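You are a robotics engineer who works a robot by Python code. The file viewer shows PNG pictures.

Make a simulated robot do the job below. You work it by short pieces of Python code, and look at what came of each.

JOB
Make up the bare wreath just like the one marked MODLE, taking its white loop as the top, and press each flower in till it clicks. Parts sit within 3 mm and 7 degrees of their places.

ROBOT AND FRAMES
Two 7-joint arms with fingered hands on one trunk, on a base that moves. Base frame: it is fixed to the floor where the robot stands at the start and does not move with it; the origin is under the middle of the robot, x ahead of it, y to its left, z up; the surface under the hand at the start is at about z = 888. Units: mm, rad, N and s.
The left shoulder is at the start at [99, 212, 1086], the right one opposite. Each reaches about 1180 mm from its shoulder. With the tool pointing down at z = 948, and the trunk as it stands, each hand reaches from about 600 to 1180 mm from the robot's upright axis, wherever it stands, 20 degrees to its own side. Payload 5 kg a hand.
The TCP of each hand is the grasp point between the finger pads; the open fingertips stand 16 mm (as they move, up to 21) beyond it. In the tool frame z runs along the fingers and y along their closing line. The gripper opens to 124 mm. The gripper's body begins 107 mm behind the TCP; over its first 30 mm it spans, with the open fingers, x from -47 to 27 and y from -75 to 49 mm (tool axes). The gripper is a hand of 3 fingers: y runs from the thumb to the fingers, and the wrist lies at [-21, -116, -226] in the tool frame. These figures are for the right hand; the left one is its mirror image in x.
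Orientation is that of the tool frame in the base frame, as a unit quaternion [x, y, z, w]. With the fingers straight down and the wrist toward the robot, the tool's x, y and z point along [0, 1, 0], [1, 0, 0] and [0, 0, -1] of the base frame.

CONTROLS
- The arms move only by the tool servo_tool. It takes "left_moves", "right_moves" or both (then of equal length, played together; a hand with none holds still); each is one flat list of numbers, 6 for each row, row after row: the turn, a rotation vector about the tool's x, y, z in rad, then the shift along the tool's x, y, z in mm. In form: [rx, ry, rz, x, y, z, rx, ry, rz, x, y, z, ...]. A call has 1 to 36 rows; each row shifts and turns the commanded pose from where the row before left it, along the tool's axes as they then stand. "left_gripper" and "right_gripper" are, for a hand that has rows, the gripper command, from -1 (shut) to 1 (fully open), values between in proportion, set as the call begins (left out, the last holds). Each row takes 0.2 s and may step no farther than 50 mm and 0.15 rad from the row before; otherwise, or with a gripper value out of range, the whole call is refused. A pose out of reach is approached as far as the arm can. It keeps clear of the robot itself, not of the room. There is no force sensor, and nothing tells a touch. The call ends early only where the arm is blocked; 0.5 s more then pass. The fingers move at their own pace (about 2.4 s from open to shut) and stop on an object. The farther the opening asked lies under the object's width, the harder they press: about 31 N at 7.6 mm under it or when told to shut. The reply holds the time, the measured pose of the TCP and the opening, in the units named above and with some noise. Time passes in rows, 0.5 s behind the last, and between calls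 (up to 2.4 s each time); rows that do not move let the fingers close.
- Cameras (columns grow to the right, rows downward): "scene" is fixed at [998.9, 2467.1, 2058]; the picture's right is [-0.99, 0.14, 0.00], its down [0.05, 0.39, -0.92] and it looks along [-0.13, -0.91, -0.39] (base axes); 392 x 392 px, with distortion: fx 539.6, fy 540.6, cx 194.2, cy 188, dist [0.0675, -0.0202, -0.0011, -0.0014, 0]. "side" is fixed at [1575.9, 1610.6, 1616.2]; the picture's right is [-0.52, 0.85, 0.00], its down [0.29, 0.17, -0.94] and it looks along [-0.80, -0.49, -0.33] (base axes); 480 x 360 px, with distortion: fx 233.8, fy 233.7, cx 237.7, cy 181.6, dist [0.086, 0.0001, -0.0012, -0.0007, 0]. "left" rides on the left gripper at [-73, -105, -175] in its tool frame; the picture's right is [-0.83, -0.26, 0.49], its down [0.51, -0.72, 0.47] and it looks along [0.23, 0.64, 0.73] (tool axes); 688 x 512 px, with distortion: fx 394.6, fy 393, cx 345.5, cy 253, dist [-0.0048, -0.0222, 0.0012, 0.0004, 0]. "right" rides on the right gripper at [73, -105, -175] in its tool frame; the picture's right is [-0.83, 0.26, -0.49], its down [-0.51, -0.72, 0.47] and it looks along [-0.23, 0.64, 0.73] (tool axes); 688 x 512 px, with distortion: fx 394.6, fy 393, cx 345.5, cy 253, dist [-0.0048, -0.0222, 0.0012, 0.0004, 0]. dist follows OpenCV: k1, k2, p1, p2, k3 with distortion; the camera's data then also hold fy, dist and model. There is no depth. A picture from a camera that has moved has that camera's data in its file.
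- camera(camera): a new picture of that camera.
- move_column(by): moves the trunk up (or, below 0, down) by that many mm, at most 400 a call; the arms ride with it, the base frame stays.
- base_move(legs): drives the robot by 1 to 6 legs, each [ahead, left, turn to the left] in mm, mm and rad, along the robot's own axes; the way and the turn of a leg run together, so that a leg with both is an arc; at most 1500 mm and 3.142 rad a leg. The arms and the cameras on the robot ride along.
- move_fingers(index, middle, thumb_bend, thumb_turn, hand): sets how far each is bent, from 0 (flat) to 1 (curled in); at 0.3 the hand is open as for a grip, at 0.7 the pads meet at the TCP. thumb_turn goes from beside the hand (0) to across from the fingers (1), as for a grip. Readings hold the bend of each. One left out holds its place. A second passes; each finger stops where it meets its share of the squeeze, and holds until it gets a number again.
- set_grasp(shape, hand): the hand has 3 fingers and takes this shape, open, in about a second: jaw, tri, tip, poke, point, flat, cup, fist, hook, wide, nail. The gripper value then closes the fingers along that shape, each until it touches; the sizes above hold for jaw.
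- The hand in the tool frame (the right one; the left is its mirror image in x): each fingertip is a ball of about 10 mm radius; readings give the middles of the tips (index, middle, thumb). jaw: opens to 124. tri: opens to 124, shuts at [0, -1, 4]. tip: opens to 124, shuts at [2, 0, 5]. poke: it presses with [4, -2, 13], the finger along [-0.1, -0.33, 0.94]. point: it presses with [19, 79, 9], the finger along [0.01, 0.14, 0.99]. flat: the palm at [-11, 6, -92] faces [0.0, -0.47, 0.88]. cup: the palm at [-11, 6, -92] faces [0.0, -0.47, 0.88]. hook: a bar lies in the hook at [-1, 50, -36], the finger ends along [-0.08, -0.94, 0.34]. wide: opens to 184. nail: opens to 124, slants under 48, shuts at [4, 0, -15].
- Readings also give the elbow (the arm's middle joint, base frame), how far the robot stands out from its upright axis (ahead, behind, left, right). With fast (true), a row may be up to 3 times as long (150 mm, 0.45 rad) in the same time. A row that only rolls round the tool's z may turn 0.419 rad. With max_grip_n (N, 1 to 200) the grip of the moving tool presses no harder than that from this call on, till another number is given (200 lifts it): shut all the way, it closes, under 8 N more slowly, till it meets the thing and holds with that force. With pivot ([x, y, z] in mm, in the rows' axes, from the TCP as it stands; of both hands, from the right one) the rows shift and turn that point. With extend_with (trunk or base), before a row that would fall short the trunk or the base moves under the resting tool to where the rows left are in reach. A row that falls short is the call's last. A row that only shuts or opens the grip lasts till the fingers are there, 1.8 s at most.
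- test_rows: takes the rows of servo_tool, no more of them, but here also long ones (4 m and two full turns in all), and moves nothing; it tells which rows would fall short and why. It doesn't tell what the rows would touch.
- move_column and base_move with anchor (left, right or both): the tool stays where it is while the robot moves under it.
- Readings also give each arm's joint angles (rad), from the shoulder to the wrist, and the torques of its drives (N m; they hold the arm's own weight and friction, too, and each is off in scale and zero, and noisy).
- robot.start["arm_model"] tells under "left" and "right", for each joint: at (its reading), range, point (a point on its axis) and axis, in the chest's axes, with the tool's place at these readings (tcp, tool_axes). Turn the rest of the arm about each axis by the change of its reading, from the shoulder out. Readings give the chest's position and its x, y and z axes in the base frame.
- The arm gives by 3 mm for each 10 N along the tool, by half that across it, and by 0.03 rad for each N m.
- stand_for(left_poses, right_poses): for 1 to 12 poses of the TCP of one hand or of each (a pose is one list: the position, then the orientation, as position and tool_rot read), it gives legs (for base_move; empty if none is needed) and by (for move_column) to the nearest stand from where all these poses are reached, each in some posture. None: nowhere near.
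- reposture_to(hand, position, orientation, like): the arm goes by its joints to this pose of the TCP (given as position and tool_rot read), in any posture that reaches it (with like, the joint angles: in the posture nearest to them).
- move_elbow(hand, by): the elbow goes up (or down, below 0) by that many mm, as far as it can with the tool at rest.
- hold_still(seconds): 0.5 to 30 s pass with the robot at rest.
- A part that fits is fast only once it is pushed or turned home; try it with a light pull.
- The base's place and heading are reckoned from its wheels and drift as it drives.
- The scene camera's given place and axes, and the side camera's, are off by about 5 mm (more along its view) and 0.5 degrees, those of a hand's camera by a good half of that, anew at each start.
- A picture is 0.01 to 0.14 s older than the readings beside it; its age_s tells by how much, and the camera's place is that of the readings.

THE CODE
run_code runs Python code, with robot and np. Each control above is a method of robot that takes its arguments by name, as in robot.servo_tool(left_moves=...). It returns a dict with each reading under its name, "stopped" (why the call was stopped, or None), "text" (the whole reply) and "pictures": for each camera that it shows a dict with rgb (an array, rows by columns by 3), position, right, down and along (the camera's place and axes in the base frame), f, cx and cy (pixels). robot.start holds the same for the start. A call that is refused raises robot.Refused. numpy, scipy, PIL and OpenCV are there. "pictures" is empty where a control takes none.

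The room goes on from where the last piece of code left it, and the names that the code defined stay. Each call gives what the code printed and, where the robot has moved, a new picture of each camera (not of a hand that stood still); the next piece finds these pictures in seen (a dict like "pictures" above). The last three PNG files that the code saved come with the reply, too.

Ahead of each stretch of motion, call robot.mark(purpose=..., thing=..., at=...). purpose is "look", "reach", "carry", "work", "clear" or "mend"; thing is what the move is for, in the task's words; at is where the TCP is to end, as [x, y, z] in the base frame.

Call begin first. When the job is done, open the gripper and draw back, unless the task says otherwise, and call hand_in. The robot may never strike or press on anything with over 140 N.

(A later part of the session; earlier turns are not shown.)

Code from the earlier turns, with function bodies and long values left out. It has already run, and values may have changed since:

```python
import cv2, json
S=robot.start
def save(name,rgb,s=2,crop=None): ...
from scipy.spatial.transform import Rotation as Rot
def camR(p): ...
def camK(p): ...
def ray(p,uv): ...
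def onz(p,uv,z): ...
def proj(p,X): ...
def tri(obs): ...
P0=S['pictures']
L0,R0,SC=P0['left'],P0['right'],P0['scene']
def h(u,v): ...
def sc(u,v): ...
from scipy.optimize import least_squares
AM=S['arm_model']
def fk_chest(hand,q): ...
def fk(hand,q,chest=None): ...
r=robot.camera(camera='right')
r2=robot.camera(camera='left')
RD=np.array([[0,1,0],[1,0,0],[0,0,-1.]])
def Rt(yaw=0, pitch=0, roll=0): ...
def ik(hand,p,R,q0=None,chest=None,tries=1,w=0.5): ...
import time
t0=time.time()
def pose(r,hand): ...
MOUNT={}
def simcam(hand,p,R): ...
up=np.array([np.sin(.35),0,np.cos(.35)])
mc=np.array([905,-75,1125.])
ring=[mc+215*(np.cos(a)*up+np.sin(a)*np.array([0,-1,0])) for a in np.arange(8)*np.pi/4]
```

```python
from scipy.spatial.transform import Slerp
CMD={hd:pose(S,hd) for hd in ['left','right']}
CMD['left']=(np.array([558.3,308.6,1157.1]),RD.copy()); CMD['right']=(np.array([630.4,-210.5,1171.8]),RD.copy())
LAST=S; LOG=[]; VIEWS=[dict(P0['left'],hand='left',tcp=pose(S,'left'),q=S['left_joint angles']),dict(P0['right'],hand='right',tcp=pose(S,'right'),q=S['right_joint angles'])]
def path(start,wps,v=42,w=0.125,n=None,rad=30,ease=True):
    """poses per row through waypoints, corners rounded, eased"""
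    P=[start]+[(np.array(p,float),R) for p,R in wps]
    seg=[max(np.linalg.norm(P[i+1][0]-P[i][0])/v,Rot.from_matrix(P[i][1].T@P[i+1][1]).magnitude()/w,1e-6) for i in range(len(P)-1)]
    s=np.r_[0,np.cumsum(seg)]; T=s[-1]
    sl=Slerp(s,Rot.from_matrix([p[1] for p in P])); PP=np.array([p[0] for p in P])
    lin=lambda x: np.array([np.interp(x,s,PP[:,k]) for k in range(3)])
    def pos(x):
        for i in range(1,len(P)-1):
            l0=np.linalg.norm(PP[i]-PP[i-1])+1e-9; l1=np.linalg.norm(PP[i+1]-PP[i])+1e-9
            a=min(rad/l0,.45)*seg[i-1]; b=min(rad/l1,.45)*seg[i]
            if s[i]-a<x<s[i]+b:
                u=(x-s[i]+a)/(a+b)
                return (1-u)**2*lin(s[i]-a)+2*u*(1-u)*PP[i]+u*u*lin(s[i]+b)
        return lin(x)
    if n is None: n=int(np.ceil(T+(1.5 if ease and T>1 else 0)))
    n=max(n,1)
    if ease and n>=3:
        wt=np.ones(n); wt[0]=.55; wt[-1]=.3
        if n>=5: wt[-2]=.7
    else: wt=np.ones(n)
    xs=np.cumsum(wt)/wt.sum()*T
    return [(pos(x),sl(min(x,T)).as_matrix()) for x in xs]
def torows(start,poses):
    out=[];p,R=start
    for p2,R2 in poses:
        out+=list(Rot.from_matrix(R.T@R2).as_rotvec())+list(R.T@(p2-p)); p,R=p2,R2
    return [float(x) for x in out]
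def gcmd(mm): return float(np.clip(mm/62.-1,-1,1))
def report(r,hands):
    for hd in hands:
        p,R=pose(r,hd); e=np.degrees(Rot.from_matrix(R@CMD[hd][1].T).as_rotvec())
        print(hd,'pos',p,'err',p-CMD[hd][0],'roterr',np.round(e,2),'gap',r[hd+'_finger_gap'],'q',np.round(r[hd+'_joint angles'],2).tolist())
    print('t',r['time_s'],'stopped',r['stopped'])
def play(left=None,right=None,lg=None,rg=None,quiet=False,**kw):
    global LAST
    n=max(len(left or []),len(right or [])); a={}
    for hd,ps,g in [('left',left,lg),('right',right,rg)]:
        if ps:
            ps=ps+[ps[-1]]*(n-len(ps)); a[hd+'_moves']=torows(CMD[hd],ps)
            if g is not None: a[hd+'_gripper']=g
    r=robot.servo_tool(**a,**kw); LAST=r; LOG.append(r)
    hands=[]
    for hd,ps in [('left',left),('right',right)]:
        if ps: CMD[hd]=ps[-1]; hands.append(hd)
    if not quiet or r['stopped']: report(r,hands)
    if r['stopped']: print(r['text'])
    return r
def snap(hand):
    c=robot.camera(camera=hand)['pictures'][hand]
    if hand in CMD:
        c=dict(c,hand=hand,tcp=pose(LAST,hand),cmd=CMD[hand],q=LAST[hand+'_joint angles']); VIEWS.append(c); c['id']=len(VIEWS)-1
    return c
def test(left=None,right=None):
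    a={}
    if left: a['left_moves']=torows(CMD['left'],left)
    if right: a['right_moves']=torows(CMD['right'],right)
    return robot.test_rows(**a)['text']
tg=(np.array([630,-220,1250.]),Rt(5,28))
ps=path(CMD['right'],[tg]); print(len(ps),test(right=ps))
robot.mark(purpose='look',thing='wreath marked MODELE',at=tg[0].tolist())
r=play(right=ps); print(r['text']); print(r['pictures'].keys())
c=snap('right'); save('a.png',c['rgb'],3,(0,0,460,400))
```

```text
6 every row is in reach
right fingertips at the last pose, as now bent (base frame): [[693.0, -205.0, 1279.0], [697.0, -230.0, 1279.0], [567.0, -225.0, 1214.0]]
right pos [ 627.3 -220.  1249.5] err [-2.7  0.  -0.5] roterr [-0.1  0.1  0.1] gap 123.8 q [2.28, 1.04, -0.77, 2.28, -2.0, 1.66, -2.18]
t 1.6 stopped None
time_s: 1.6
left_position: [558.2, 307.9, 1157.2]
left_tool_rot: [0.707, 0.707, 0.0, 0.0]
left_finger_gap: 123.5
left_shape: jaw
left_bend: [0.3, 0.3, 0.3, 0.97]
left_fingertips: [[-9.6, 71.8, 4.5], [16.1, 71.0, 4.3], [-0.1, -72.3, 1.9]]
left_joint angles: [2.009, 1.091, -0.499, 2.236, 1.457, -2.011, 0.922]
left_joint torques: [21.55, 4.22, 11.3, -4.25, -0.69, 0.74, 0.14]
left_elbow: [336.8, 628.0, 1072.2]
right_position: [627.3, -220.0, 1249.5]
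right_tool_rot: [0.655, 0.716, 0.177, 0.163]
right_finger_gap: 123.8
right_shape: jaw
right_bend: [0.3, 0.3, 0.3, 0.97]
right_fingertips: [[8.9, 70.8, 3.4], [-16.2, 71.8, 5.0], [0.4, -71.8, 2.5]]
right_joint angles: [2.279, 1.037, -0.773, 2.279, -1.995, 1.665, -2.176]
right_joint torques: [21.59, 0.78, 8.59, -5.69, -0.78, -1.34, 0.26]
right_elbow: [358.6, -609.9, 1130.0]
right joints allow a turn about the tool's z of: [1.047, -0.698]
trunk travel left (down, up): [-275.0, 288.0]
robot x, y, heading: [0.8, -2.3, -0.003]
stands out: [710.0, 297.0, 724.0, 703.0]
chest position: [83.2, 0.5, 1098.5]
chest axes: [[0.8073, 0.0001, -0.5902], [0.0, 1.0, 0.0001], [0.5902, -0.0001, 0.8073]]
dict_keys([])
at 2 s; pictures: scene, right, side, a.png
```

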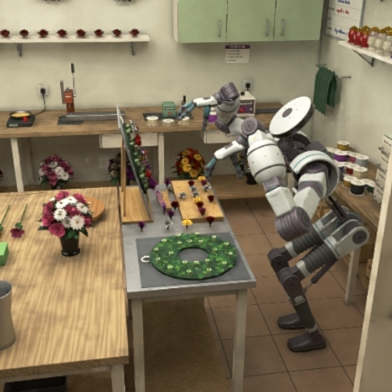

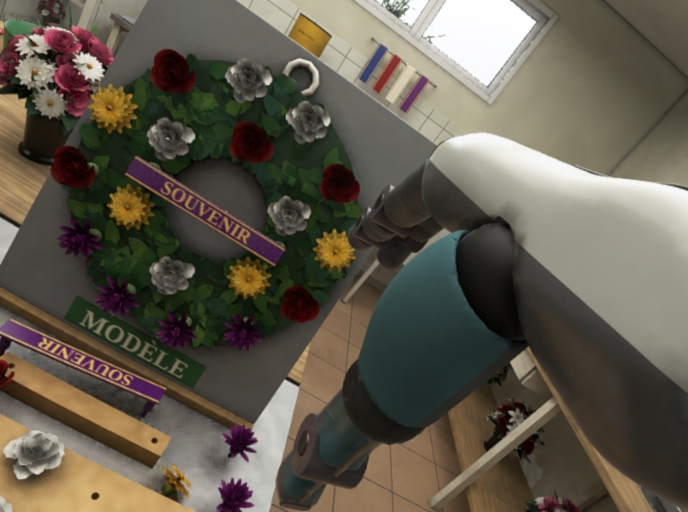

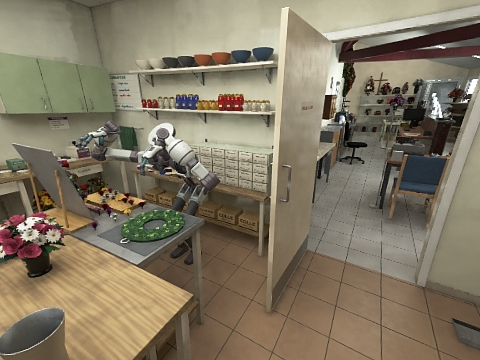

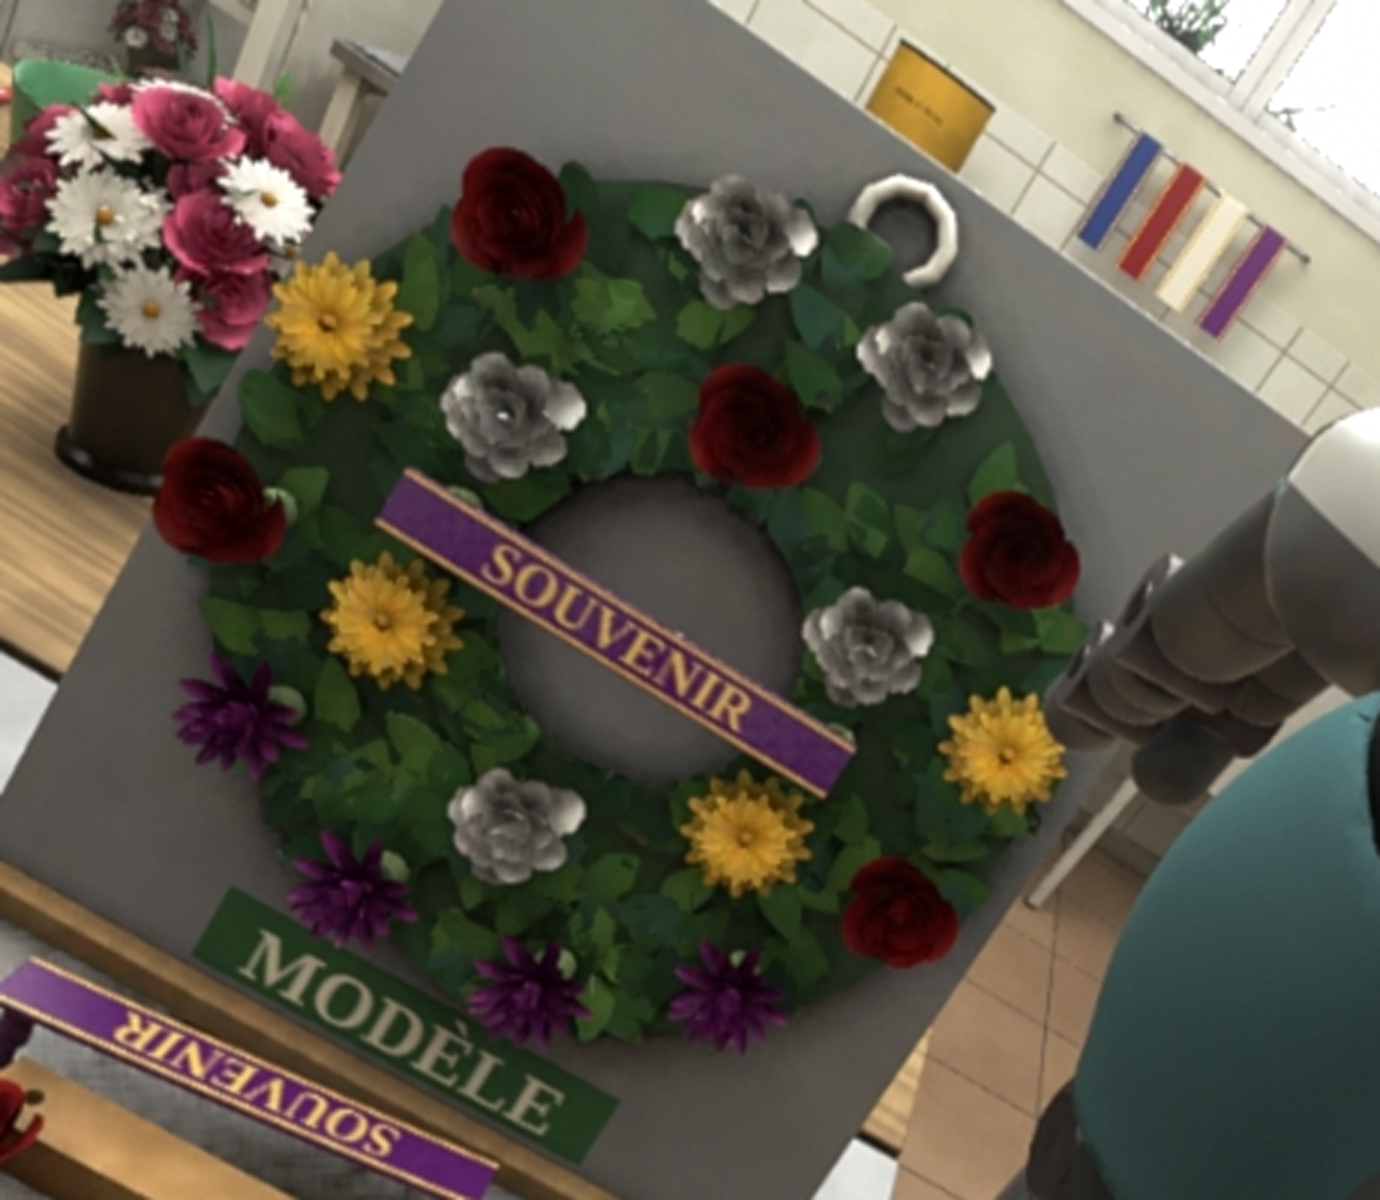

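```python
R1=VIEWS[-1]
print({a:b for a,b in R1.items() if a!='rgb'})
print({a:b for a,b in seen['right'].items() if a!='rgb'})
for c in [R1,seen['right']]:
    Rr=camR(c)@MOUNT['right'][1].T; print(c['position']-Rr@MOUNT['right'][0])
print(fk('right',LAST['right_joint angles'],(np.array(LAST['chest position']),np.array(LAST['chest axes']).T))[0])
def warp(c,origin,ex,ey,w,hh,s=2):
    """ortho picture of plane: columns along ex, rows along ey; s px per mm"""
    u,v=np.meshgrid(np.arange(int(w*s))/s,np.arange(int(hh*s))/s)
    X=np.array(origin)+u[...,None]*np.array(ex)+v[...,None]*np.array(ey)
    uv=proj_fast(c,X.reshape(-1,3)).reshape(*u.shape,2).astype(np.float32)
    return cv2.remap(c['rgb'],uv[...,0],uv[...,1],cv2.INTER_CUBIC)
def proj_fast(p,X):
    Xc=(np.asarray(X,float).reshape(-1,3)-p['position'])@camR(p)
    z=np.maximum(Xc[:,2],1e-3); x=Xc[:,0]/z;y=Xc[:,1]/z; k1,k2,p1,p2,k3=p['dist']; r2=np.minimum(x*x+y*y,2.0)
    f=1+k1*r2+k2*r2*r2+k3*r2**3
    return np.c_[p['f']*(x*f+2*p1*x*y+p2*(r2+2*x*x))+p['cx'],p['fy']*(y*f+p1*(r2+2*y*y)+2*p2*x*y)+p['cy']]
proj=proj_fast
def t3(u,v): return ((u+.5)/3-.5,(v+.5)/3-.5)
pts=[]
for n,a,b in [('yel',(370,81),(384,623)),('yel',(654,270),(746,836)),('yel',(868,209),(1006,752)),('rib',(742,198),(854,747)),('rib',(716,238),(826,796))]:
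    X,e=tri([(R0,h(*a)),(R1,t3(*b))]); print(n,X,np.array(e).ravel()); pts.append(X)
save('a.png',np.hstack([warp(R1,np.array([905,-75,1125.])+220*up+np.array([0,220,0]),[0,-1,0],-up,440,460,2)]),1)
save('b.png',R1['rgb'],6,(100,380,300,512))
save('c.png',R0['rgb'],8,(220,260,360,380))
```

```text
{'position': array([ 447.6, -163.5, 1355.3]), 'right': array([ 0.1, -0.8,  0.6]), 'down': array([-0.4, -0.5, -0.8]), 'along': array([ 0.9, -0.2, -0.3]), 'f': 394.6, 'cx': 345.5, 'cy': 253.0, 'fy': 393.0, 'dist': array([-0., -0.,  0.,  0.,  0.]), 'model': 'radial', 'age_s': 0.137, 'hand': 'right', 'tcp': (array([ 627.3, -220. , 1249.5]), array([[-0.1,  0.9,  0.5],
       [ 1. ,  0.1,  0. ],
       [-0. ,  0.5, -0.9]])), 'cmd': (array([ 630., -220., 1250.]), array([[-0.1,  0.9,  0.5],
       [ 1. ,  0.1,  0. ],
       [ 0. ,  0.5, -0.9]])), 'q': [2.279, 1.037, -0.773, 2.279, -1.995, 1.665, -2.176], 'id': 2}
{'position': array([ 447.6, -163.5, 1355.3]), 'right': array([ 0.1, -0.8,  0.6]), 'down': array([-0.4, -0.5, -0.8]), 'along': array([ 0.9, -0.2, -0.3]), 'f': 394.6, 'cx': 345.5, 'cy': 253.0, 'fy': 393.0, 'dist': array([-0., -0.,  0.,  0.,  0.]), 'model': 'radial', 'age_s': 0.137}
[ 627.8 -221.  1249.4]
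[ 627.8 -221.  1249.4]
[ 629.9 -219.7 1249.7]
yel [ 861.9    2.1 1100.8] [ 0.1  0.1 -0.1 -0. ]
yel [ 852.3 -154.7 1109.8] [ 1.2 -0.  -1.   0. ]
yel [ 875.6 -220.7 1188.5] [ 1.8 -0.7 -1.3  0.6]
rib [ 872.  -170.7 1157.5] [ 1.1 -0.2 -0.9  0.2]
rib [ 870.6 -171.9 1133.3] [ 1.4 -0.2 -1.2  0.2]
at 2 s; pictures: a.png, b.png, c.png
```

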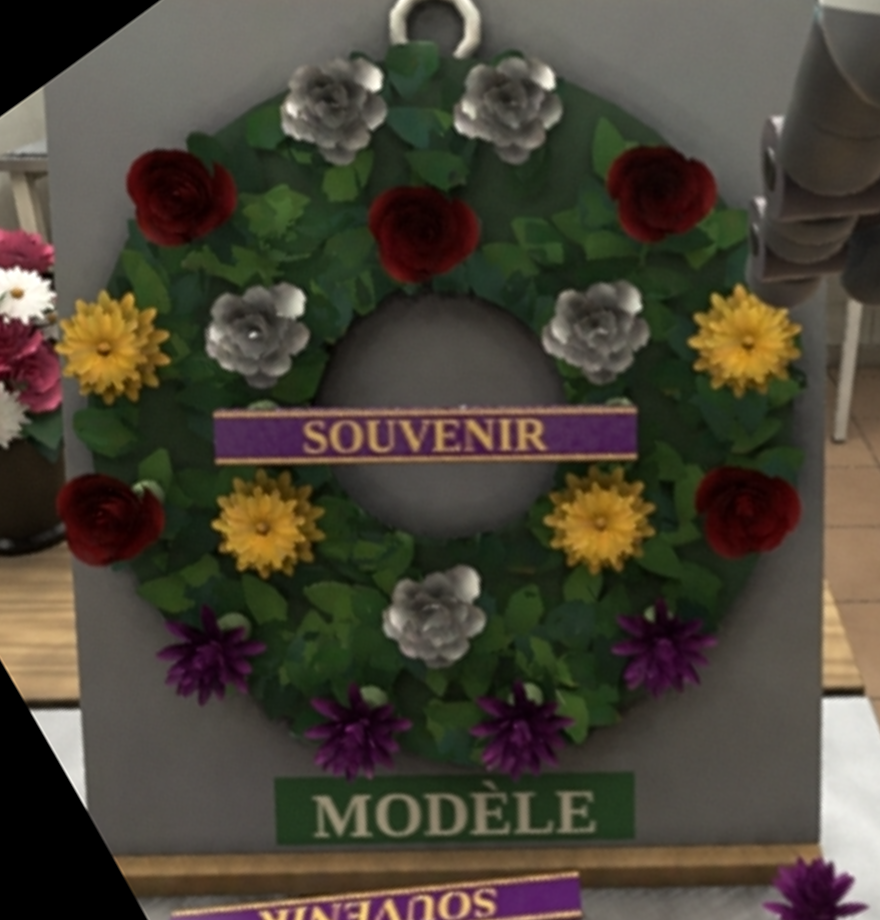

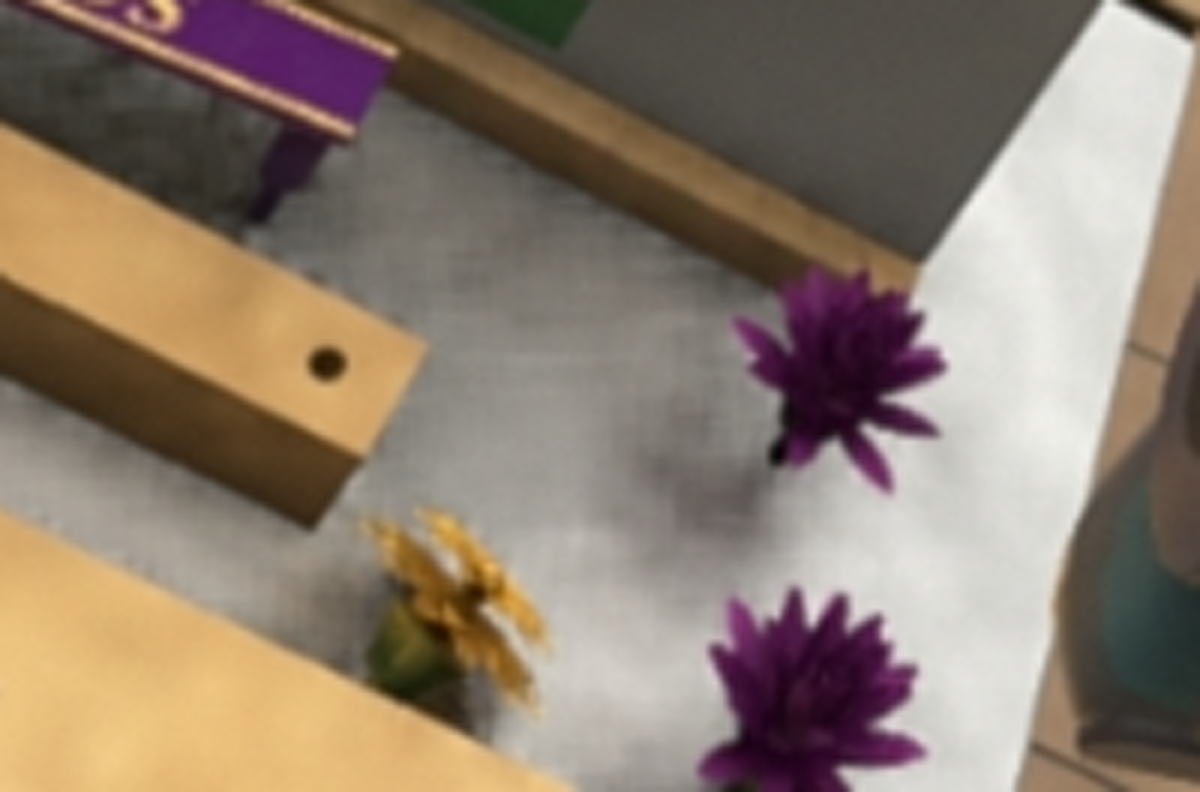

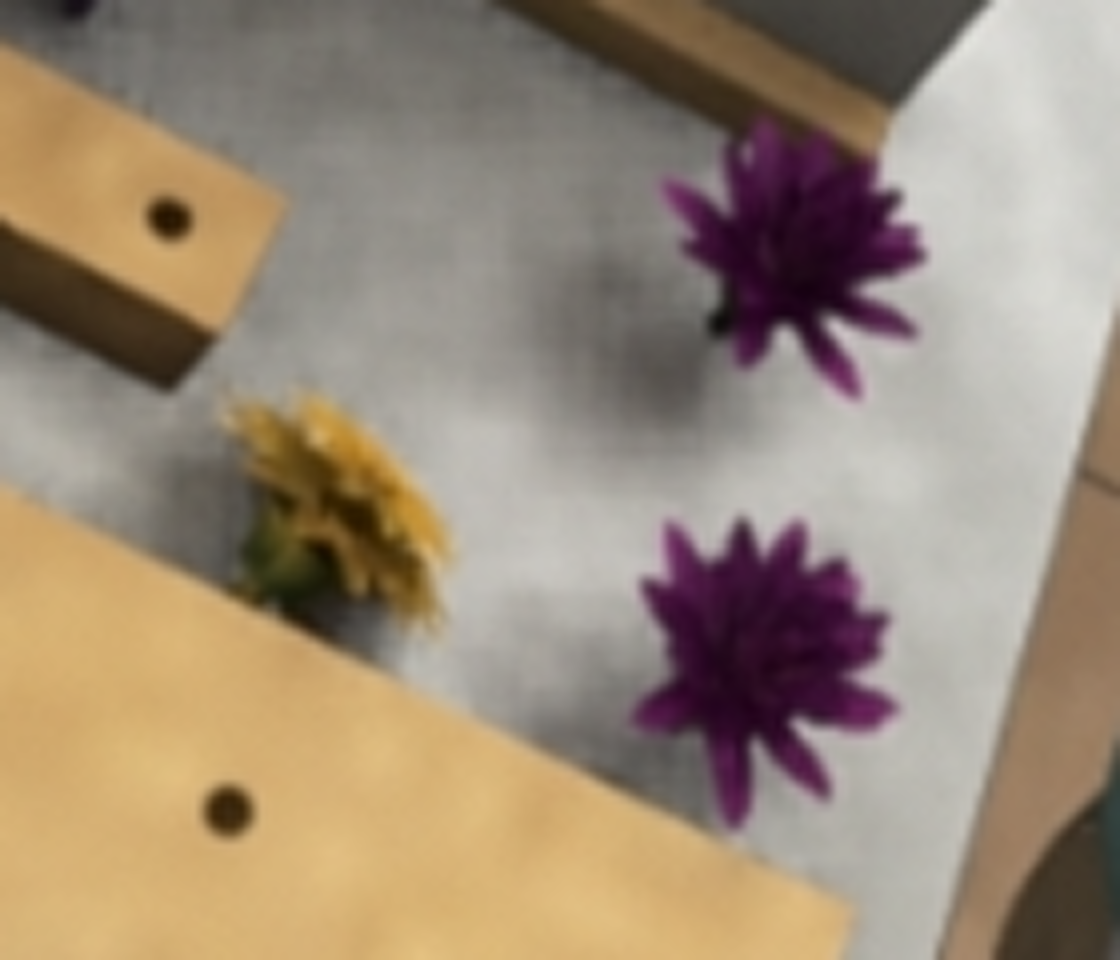

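```python
SD=P0['side']
print('door',onz(SD,[(270,313),(311,268)],0))
print('legs',onz(SD,[(199,323),(178,255),(187,262),(262,255)],0))
print('shelf',onz(SC,[(349,302)],0))
print('sockets')
for a,b in [((385,903),(694,504)),((475,868),(774,547)),((580,860),(819,648)),((685,880),(805,786)),((478,914),(685,592)),((540,906),(716,641)),((603,907),(726,709)),((783,980),(603,967)),((747,1037),(501,939)),((655,1077),(443,854))]:
    X,e=tri([(SC,sc(*a)),(L0,h(*b))]); print(X,np.array(e).ravel())
print('table',onz(SC,[sc(*a) for a in [(163,1213),(935,1143)]],856), onz(L0,[h(1375,795),h(860,1010),h(415,800),h(884,235)],856))
print('holes',onz(R0,[h(*a) for a in [(13,488),(145,553),(387,670),(497,722),(599,771),(559,889),(91,870)]],884), onz(L0,[h(1098,477),h(1276,684)],884))
CH=lambda dx,dy:(np.array(S['chest position'])+[dx,dy,0],np.array(S['chest axes']).T)
for dy in [250,330]:
  print(dy)
  for nm,p in [('nearrow mid',(545,-5,915)),('nearrow r',(545,-280,915)),('purpleR',(835,-300,895)),('purple far',(930,216,895)),('red',(570,220,895)),('w near',(560,400,930)),('w far',(860,520,930)),('w left',(760,610,930)),('w c',(700,460,930))]:
    print(nm,[ (y,int(ik('right',np.array(p,float),Rt(y),chest=CH(0,dy),tries=1,w=.1)[0])) for y in [-60,-30,0,45,90,135]])
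save('a.png',SD['rgb'],3,(60,60,400,360))
```

```text
door [[ 211.9 1078.6   -0. ]
 [-481.1 1217.7    0. ]]
legs [[ 568.5  654.3    0. ]
 [  67.2  -70.7    0. ]
 [ 103.4   93.7    0. ]
 [-404.3  713.7    0. ]]
shelf [[-404.1 -329.6    0. ]]
sockets
[835.5 365.8 910.8] [ 1.9  1.5 -1.2 -7. ]
[763.8 323.  912.9] [ 1.9  1.3 -1.3 -7.7]
[682.9 322.  914.4] [ 2.2  1.1 -1.6 -9.1]
[610.6 360.5 914.9] [ 1.9  0.6 -1.3 -8.3]
[769.  393.2 912.5] [ 2.1  1.3 -1.2 -7.6]
[722.4 383.6 911.5] [ 2.   1.  -1.2 -7.6]
[676.2 391.3 912.2] [ 2.1  0.9 -1.2 -8.3]
[567.8 509.3 912.8] [ 1.6  0.2 -0.2 -6.9]
[607.1 579.6 910.9] [ 1.6  0.3  0.1 -6.1]
[677.4 622.2 910.1] [ 1.8  0.5  0.  -5.8]
table [[1014.6  651.1  856. ]
 [ 494.6  639.4  856. ]] [[ 502.2  125.6  856. ]
 [ 503.   395.2  856. ]
 [ 752.3  698.5  856. ]
 [1024.1  135.6  856. ]]
holes [[ 697.5   65.7  884. ]
 [ 699.    -5.   884. ]
 [ 701.3 -145.7  884. ]
 [ 702.8 -216.4  884. ]
 [ 703.8 -287.1  884. ]
 [ 633.2 -288.4  884. ]
 [ 558.9  -78.1  884. ]] [[699.6 136.7 884. ]
 [557.2 134.9 884. ]]
250
nearrow mid [(-60, 0), (-30, 9), (0, 8), (45, 0), (90, 127), (135, 241)]
nearrow r [(-60, 0), (-30, 0), (0, 0), (45, 0), (90, 1), (135, 0)]
purpleR [(-60, 0), (-30, 0), (0, 0), (45, 108), (90, 60), (135, 129)]
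purple far [(-60, 0), (-30, 0), (0, 0), (45, 13), (90, 43), (135, 65)]
red [(-60, 0), (-30, 0), (0, 0), (45, 0), (90, 53), (135, 85)]
w near [(-60, 0), (-30, 0), (0, 0), (45, 0), (90, 19), (135, 24)]
w far [(-60, 0), (-30, 0), (0, 0), (45, 0), (90, 98), (135, 38)]
w left [(-60, 16), (-30, 0), (0, 0), (45, 0), (90, 68), (135, 16)]
w c [(-60, 0), (-30, 0), (0, 0), (45, 0), (90, 55), (135, 0)]
330
nearrow mid [(-60, 0), (-30, 3), (0, 0), (45, 27), (90, 157), (135, 270)]
nearrow r [(-60, 0), (-30, 0), (0, 0), (45, 0), (90, 0), (135, 0)]
purpleR [(-60, 0), (-30, 0), (0, 2), (45, 129), (90, 62), (135, 136)]
purple far [(-60, 0), (-30, 0), (0, 0), (45, 25), (90, 136), (135, 70)]
red [(-60, 0), (-30, 0), (0, 0), (45, 0), (90, 74), (135, 170)]
w near [(-60, 0), (-30, 0), (0, 0), (45, 0), (90, 33), (135, 40)]
w far [(-60, 0), (-30, 0), (0, 0), (45, 0), (90, 101), (135, 36)]
w left [(-60, 0), (-30, 0), (0, 0), (45, 0), (90, 68), (135, 4)]
w c [(-60, 0), (-30, 0), (0, 0), (45, 0), (90, 63), (135, 17)]
at 2 s; pictures: a.png
```

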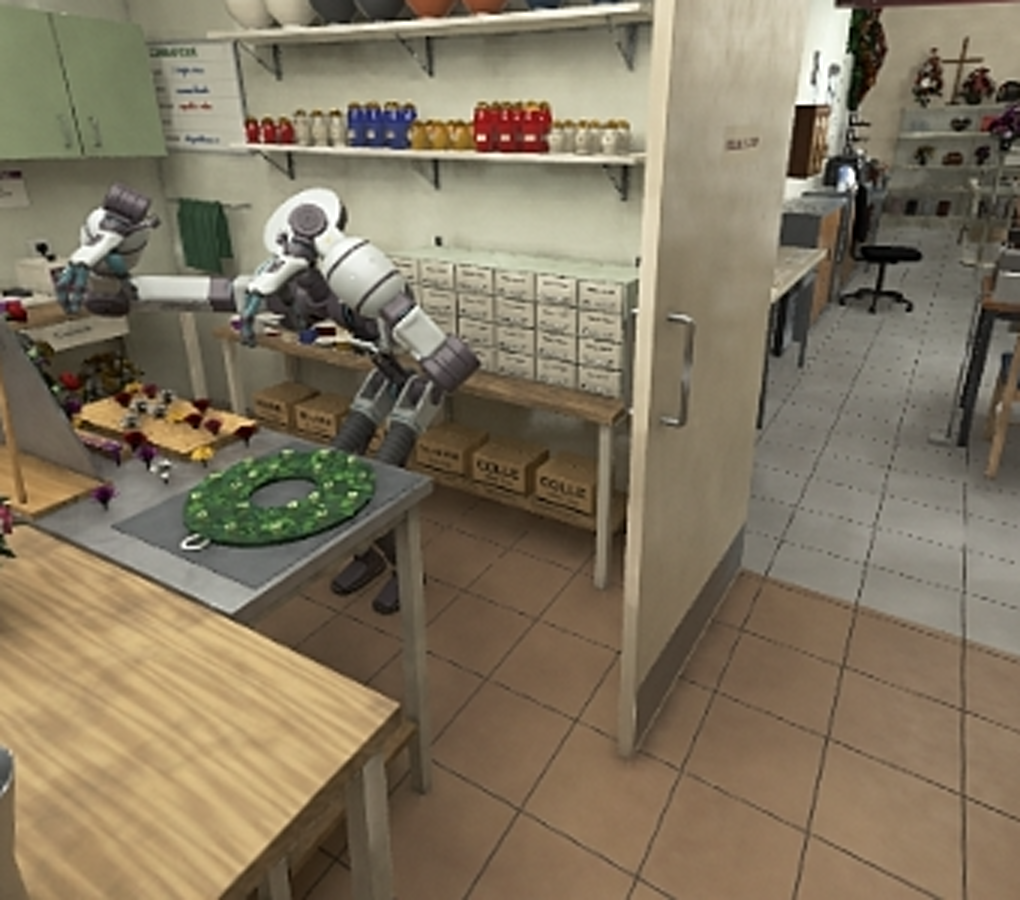

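```python
np.set_printoptions(precision=2,suppress=True,linewidth=170)
# fast FK + damped IK with joint centring
def _rot(a,t):
    K=np.array([[0,-a[2],a[1]],[a[2],0,-a[0]],[-a[1],a[0],0]]); return np.eye(3)+np.sin(t)*K+(1-np.cos(t))*K@K
_AX={hd:[np.array(a)/np.linalg.norm(a) for a in AM[hd]['axis']] for hd in ['left','right']}
def fkj(hand,q,chest):
    m=AM[hand]; R=chest[1].copy(); t=chest[0].copy(); pts=[];ax=[]
    for i in range(7):
        a=_AX[hand][i]; p=np.array(m['point'][i]); pts.append(R@p+t); ax.append(R@a)
        Ri=_rot(a,q[i]-m['at'][i]); t=t+R@(p-Ri@p); R=R@Ri
    p=R@np.array(m['tcp'])+t; pts=np.array(pts); ax=np.array(ax)
    return p,R@np.array(m['tool_axes']).T,pts,np.vstack([np.cross(ax,p-pts).T,200*ax.T])
def ik2(hand,p,R,q,chest,it=60,k=0.02):
    rg=np.array(AM[hand]['range']); q=np.array(q,float); mid=rg.mean(1); hw=(rg[:,1]-rg[:,0])/2
    for _ in range(it):
        pp,RR,pts,J=fkj(hand,q,chest)
        e=np.r_[p-pp,200*cv2.Rodrigues(R@RR.T)[0].ravel()]
        Ji=J.T@np.linalg.inv(J@J.T+25*np.eye(6)); u=(q-mid)/hw
        dq=Ji@e+(np.eye(7)-Ji@J)@(-k*8*u**7/hw)
        dq*=min(1,.2/np.abs(dq).max()); q=np.clip(q+dq,rg[:,0],rg[:,1])
    return np.linalg.norm(e),q,pts[3]
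for nm,p in [('nearrow mid',(558,-5,915)),('nearrow r',(558,-288,915)),('purpleR',(835,-300,895)),('purple far',(930,216,895)),('red',(570,220,895)),('w near',(560,400,950)),('w far',(860,520,950)),('w left',(760,610,950))]:
    for y in [-45,0,45,75]:
        e,q,el=ik2('right',np.array(p,float),Rt(y),S['right_joint angles'],CH(0,250))
        print(nm,y,int(e),q,el.round())
```

```text
nearrow mid -45 0 [ 2.51  1.08 -1.75  2.48 -1.95  1.87 -1.04] [ 347. -366. 1159.]
nearrow mid 0 1 [ 1.78  1.3  -0.95  2.51 -2.05  1.53 -2.  ] [ 251. -414. 1042.]
nearrow mid 45 0 [ 1.52  1.37 -0.69  2.36 -1.61  1.17 -2.98] [ 208. -426. 1035.]
nearrow mid 75 107 [ 1.21  0.89 -0.14  2.19 -1.49  1.72 -3.  ] [ 294. -332.  853.]
nearrow r -45 0 [ 1.55  1.73 -0.84  2.28 -2.08  1.45 -1.73] [  74. -438. 1136.]
nearrow r 0 0 [ 1.52  1.89 -0.91  2.18 -1.67  0.86 -2.69] [  16. -424. 1182.]
nearrow r 45 162 [ 2.12  1.71 -1.37  1.91 -1.15  1.15 -3.  ] [  67. -440. 1097.]
nearrow r 75 263 [ 1.38  1.53 -0.6   1.7  -1.    1.46 -3.  ] [ 149. -438. 1077.]
purpleR -45 0 [ 1.97  1.14 -1.18  1.59 -2.27  1.5  -1.96] [ 327. -381. 1046.]
purpleR 0 0 [ 1.84  1.21 -1.01  1.52 -1.88  1.16 -2.86] [ 291. -398. 1034.]
purpleR 45 190 [ 1.77  0.99 -0.69  1.12 -1.56  1.46 -3.  ] [ 366. -349.  995.]
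purpleR 75 354 [ 2.11  0.67 -0.81  0.36 -1.61  1.77 -3.  ] [ 491. -239. 1074.]
purple far -45 0 [ 2.32  0.3  -1.69  1.31 -2.07  1.66 -1.37] [ 564.  -69. 1137.]
purple far 0 0 [ 2.14  0.48 -1.4   1.47 -2.18  1.34 -2.14] [ 540. -149. 1063.]
purple far 45 25 [ 2.18  0.53 -1.46  1.33 -1.62  1.02 -3.  ] [ 531. -171. 1082.]
purple far 75 181 [ 2.    0.34 -1.02  1.   -1.57  1.38 -3.  ] [ 555.  -92. 1014.]
red -45 0 [ 2.64  0.43 -1.9   2.28 -1.7   1.75 -0.58] [ 511. -130. 1267.]
red 0 0 [ 2.31  0.7  -1.59  2.43 -2.11  1.64 -1.43] [ 485. -243. 1127.]
red 45 0 [ 1.91  0.85 -1.16  2.37 -1.98  1.34 -2.45] [ 431. -298. 1003.]
red 75 23 [ 1.91  0.86 -1.15  2.24 -1.62  1.19 -3.  ] [ 426. -303. 1004.]
w near -45 0 [ 2.71  0.05 -1.79  1.97 -1.49  1.77 -0.54] [ 522.   50. 1314.]
w near 0 0 [ 2.52  0.26 -1.63  2.18 -1.91  1.63 -1.23] [ 548.  -48. 1233.]
w near 45 0 [ 2.18  0.43 -1.33  2.2  -1.99  1.41 -2.15] [ 550. -127. 1084.]
w near 75 0 [ 2.08  0.45 -1.24  2.1  -1.73  1.25 -2.81] [ 542. -140. 1043.]
w far -45 0 [ 2.41 -0.28 -1.72  0.87 -1.9   1.75 -1.28] [ 541.  203. 1175.]
w far 0 0 [ 2.31 -0.03 -1.53  1.21 -2.09  1.44 -1.87] [ 573.   91. 1140.]
w far 45 0 [ 2.22  0.07 -1.4   1.21 -1.84  1.13 -2.75] [ 579.   42. 1103.]
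w far 75 104 [ 2.16 -0.   -1.24  0.98 -1.57  1.21 -3.  ] [ 578.   75. 1077.]
w left -45 4 [ 2.47 -0.4  -1.74  0.92 -1.78  1.81 -1.11] [ 513.  258. 1193.]
w left 0 0 [ 2.37 -0.17 -1.58  1.29 -2.04  1.51 -1.67] [ 559.  154. 1164.]
w left 45 0 [ 2.25 -0.03 -1.44  1.34 -1.93  1.18 -2.5 ] [ 576.   90. 1113.]
w left 75 44 [ 2.22 -0.04 -1.39  1.2  -1.57  1.1  -3.  ] [ 576.   93. 1102.]
at 2 s; pictures: none, as the robot has not moved
```

```python
robot.mark(purpose='reach',thing='flowers and bare wreath',at=[627,30,1360])
r=robot.base_move(legs=[[0,250,0]]); LAST=r; print(r['text'])
R2=snap('right'); L2=snap('left')
r=robot.move_column(by=110); LAST=r; print(r['text'])
R3=snap('right'); L3=snap('left')
```

```text
time_s: 4.5
left_position: [557.3, 555.5, 1156.8]
left_tool_rot: [0.707, 0.707, 0.0, -0.001]
left_finger_gap: 123.5
left_shape: jaw
left_bend: [0.3, 0.3, 0.3, 0.97]
left_fingertips: [[-9.6, 71.8, 4.5], [16.1, 71.0, 4.3], [-0.1, -72.3, 1.9]]
left_joint angles: [2.009, 1.091, -0.499, 2.236, 1.457, -2.011, 0.922]
left_joint torques: [21.81, 4.78, 11.19, -4.16, -0.75, 0.73, 0.16]
left_elbow: [338.4, 875.1, 1071.7]
right_position: [629.5, 26.8, 1249.4]
right_tool_rot: [0.657, 0.715, 0.177, 0.162]
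right_finger_gap: 123.8
right_shape: jaw
right_bend: [0.3, 0.3, 0.3, 0.97]
right_fingertips: [[8.9, 70.8, 3.4], [-16.2, 71.8, 5.0], [0.4, -71.8, 2.5]]
right_joint angles: [2.279, 1.037, -0.773, 2.278, -1.995, 1.665, -2.176]
right_joint torques: [22.53, 0.41, 9.72, -5.75, -0.74, -1.49, 0.27]
right_elbow: [362.7, -363.9, 1132.7]
trunk travel left (down, up): [-275.0, 289.0]
robot x, y, heading: [-0.5, 248.0, -0.005]
stands out: [711.0, 297.0, 723.0, 703.0]
chest position: [82.7, 247.3, 1098.5]
chest axes: [[0.8073, 0.0006, -0.5902], [-0.0001, 1.0, 0.0008], [0.5902, -0.0006, 0.8073]]
time_s: 6.5
left_position: [559.7, 557.3, 1264.3]
left_tool_rot: [0.707, 0.707, -0.001, -0.002]
left_finger_gap: 123.5
left_shape: jaw
left_bend: [0.3, 0.3, 0.3, 0.97]
left_fingertips: [[-9.6, 71.8, 4.5], [16.1, 71.0, 4.3], [-0.1, -72.3, 1.9]]
left_joint angles: [1.943, 1.066, -0.534, 2.189, 1.431, -2.009, 0.897]
left_joint torques: [22.8, 3.65, 11.87, -3.65, -0.59, 0.77, 0.12]
left_elbow: [329.0, 870.3, 1181.0]
right_position: [631.1, 28.6, 1359.1]
right_tool_rot: [0.655, 0.717, 0.178, 0.161]
right_finger_gap: 123.8
right_shape: jaw
right_bend: [0.3, 0.3, 0.3, 0.97]
right_fingertips: [[8.9, 70.8, 3.4], [-16.2, 71.8, 5.0], [0.4, -71.8, 2.5]]
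right_joint angles: [2.138, 0.984, -0.719, 2.232, -2.032, 1.693, -2.22]
right_joint torques: [24.97, 0.98, 9.05, -5.48, -0.78, -1.3, 0.23]
right_elbow: [366.2, -350.1, 1223.6]
trunk travel left (down, up): [-385.0, 179.0]
robot x, y, heading: [-0.5, 248.4, -0.005]
stands out: [711.0, 276.0, 718.0, 691.0]
chest position: [64.9, 248.9, 1198.3]
chest axes: [[0.8591, 0.0002, -0.5118], [-0.0003, 1.0, 0.0], [0.5118, 0.0002, 0.8591]]
at 7 s; pictures: scene, right, left, side
```

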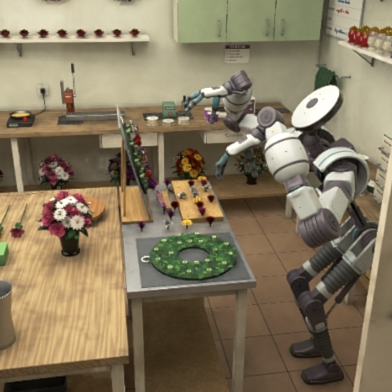

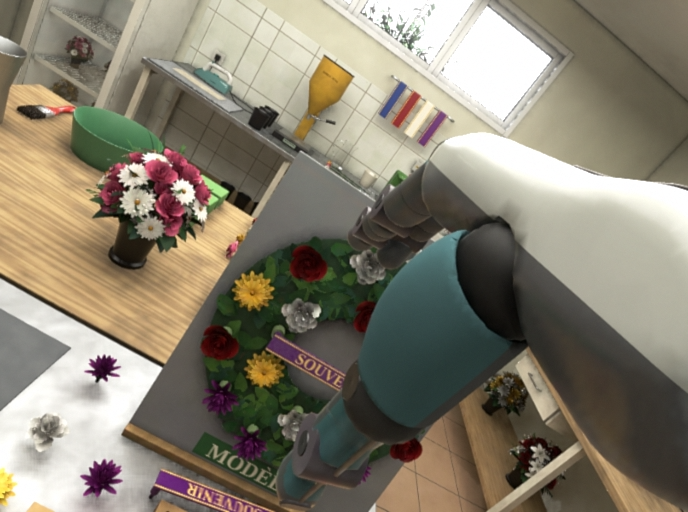

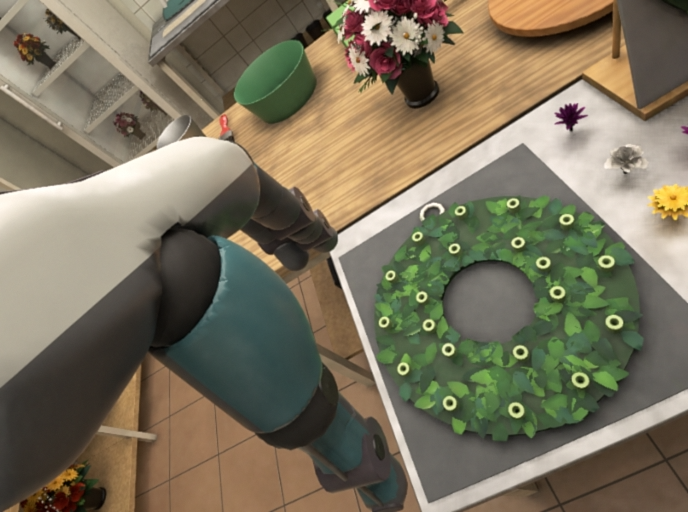

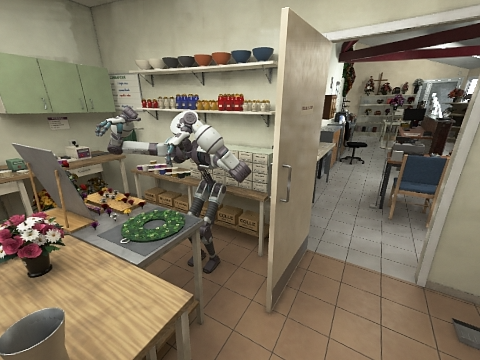

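```python
CMD={hd:pose(LAST,hd) for hd in ['left','right']}
NAMES=['O%d'%a for a in range(15,360,30)]+['I%d'%a for a in [0,60,90,120,180,240,270,300]]
WANT=dict(zip(NAMES,'white red yellow red purple purple purple purple red yellow red white red white ribbon yellow white yellow ribbon white'.split()))
def sockets(w):
    cx,cy,z,th,ro,ri=w[:6]; out=[]
    for n in NAMES:
        a=np.radians(th-float(n[1:])); r=ro if n[0]=='O' else ri
        out.append([cx+r*np.cos(a),cy+r*np.sin(a),z])
    return np.array(out)
def ringfit(c,X,ro=8.,ri=4.,search=8,s=4):
    """find pale ring near X (3D, on its plane); returns pixel, score"""
    W=2*(search+ro+4)
    im=warp(c,[X[0]+W/2,X[1]+W/2,X[2]],[0,-1,0],[-1,0,0],W,W,s).astype(np.float32)
    g=im[...,0]
    n=int((ro+3)*s); yy,xx=np.mgrid[-n:n+1,-n:n+1]/s; rr=np.hypot(xx,yy)
    T=cv2.GaussianBlur(((rr<ro)&(rr>ri)).astype(np.float32),(0,0),s*.8)
    M=cv2.matchTemplate(g,T,cv2.TM_CCOEFF_NORMED); _,mx,_,(i,j)=cv2.minMaxLoc(M)
    if not(0<i<M.shape[1]-1 and 0<j<M.shape[0]-1): return None,0
    di=.5*(M[j,i-1]-M[j,i+1])/(M[j,i-1]-2*M[j,i]+M[j,i+1]); dj=.5*(M[j-1,i]-M[j+1,i])/(M[j-1,i]-2*M[j,i]+M[j+1,i])
    Y=np.array([X[0]+W/2-(j+dj+n)/s,X[1]+W/2-(i+di+n)/s,X[2]])
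    return proj(c,Y)[0],mx
man={'O15':(461,211),'O105':(607,262),'O195':(517,410),'O285':(384,322),'I0':(454,248),'I180':(520,352),'O345':(417,237)}
for z in [895,905,915]:
    X=onz(L3,list(man.values()),z); print(z,X[:4].mean(0),np.linalg.norm(X[0]-X[2])/2,np.linalg.norm(X[4]-X[5])/2)
s=least_squares(lambda w:(proj(L3,sockets([w[0],w[1],900,w[2],w[3],w[4]])[[NAMES.index(n) for n in man]])-np.array(list(man.values()))).ravel(),[720,470,10,160,92]); print(s.x,s.fun)
W0=[s.x[0],s.x[1],900,*s.x[2:]]
SO=sockets(W0); OBS={}
for nm,c in [('L0',L0),('L2',L2),('L3',L3)]:
    OBS[nm]={}
    for n,X in zip(NAMES,SO):
        uv,sc_=ringfit(c,X,search=14)
        if sc_>.72: OBS[nm][n]=uv
    print(nm,len(OBS[nm]))
for n in NAMES:
    ob=[(c,OBS[nm][n]) for nm,c in [('L0',L0),('L2',L2),('L3',L3)] if n in OBS[nm]]
    if len(ob)>1:
        X,e=tri(ob); print(n,len(ob),X,np.array(e).ravel())
im=warp(L3,[W0[0]+240,W0[1]+230,900],[0,-1,0],[-1,0,0],460,460,2)
save('a.png',im,1); save('b.png',L2['rgb'],2)
```

```text
895 [720.03 482.67 895.  ] 158.68416406463524 94.99887345945339
905 [715.15 482.7  905.  ] 155.77092440859275 93.25481483159481
915 [710.28 482.73 915.  ] 152.85768475255026 91.51075620373629
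[718.05 482.95   0.8  157.78  93.68] [-0.66 -0.27 -0.25 -0.64 -0.74  0.22  0.16  0.15  0.51  0.62  0.56  0.26  0.59 -0.37]
L0 10
L2 20
L3 20
O15 2 [877.01 442.5  893.94] [-1.02  0.53  0.92 -0.44]
O45 3 [833.57 371.32 897.74] [ 0.07  0.1  -1.34  0.3   1.12 -0.31]
O75 3 [763.05 329.21 897.12] [ 0.04  0.1  -1.51  0.25  1.27 -0.25]
O105 3 [680.99 328.05 896.43] [ 0.02  0.09 -1.78  0.12  1.48 -0.11]
O135 3 [609.2  368.16 896.36] [-0.02 -0.01 -1.79 -0.01  1.51  0.08]
O165 2 [569.05 438.05 888.28] [-1.63  0.12  1.36 -0.07]
O195 3 [566.02 520.96 896.7 ] [ 0.02 -0.31 -1.39  0.    1.22  0.28]
O225 3 [606.15 592.71 897.11] [ 0.06 -0.35 -1.06  0.16  0.92  0.18]
O255 3 [676.74 634.72 897.67] [ 0.1  -0.24 -0.94  0.21  0.76  0.03]
O285 2 [766.26 639.35 886.56] [-0.43  0.54  0.38 -0.47]
O315 2 [836.93 597.41 890.11] [-0.58  0.55  0.52 -0.48]
O345 2 [878.38 525.62 891.7 ] [-0.79  0.56  0.71 -0.49]
I0 2 [819.5  483.18 890.69] [-0.92  0.54  0.82 -0.45]
I60 3 [768.15 400.94 897.39] [ 0.07  0.05 -1.42  0.22  1.18 -0.19]
I90 3 [721.15 390.63 896.95] [ 0.04  0.04 -1.49  0.21  1.25 -0.17]
I120 3 [673.96 399.69 896.81] [ 0.   -0.07 -1.53  0.16  1.31 -0.02]
I180 2 [632.52 480.57 877.83] [-1.04  0.5   0.9  -0.41]
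I240 2 [680.11 566.   879.01] [-0.53  0.55  0.46 -0.48]
I270 2 [726.52 575.76 883.38] [-0.56  0.56  0.49 -0.48]
I300 2 [772.93 565.96 887.1 ] [-0.66  0.58  0.58 -0.51]
at 7 s; pictures: a.png, b.png
```

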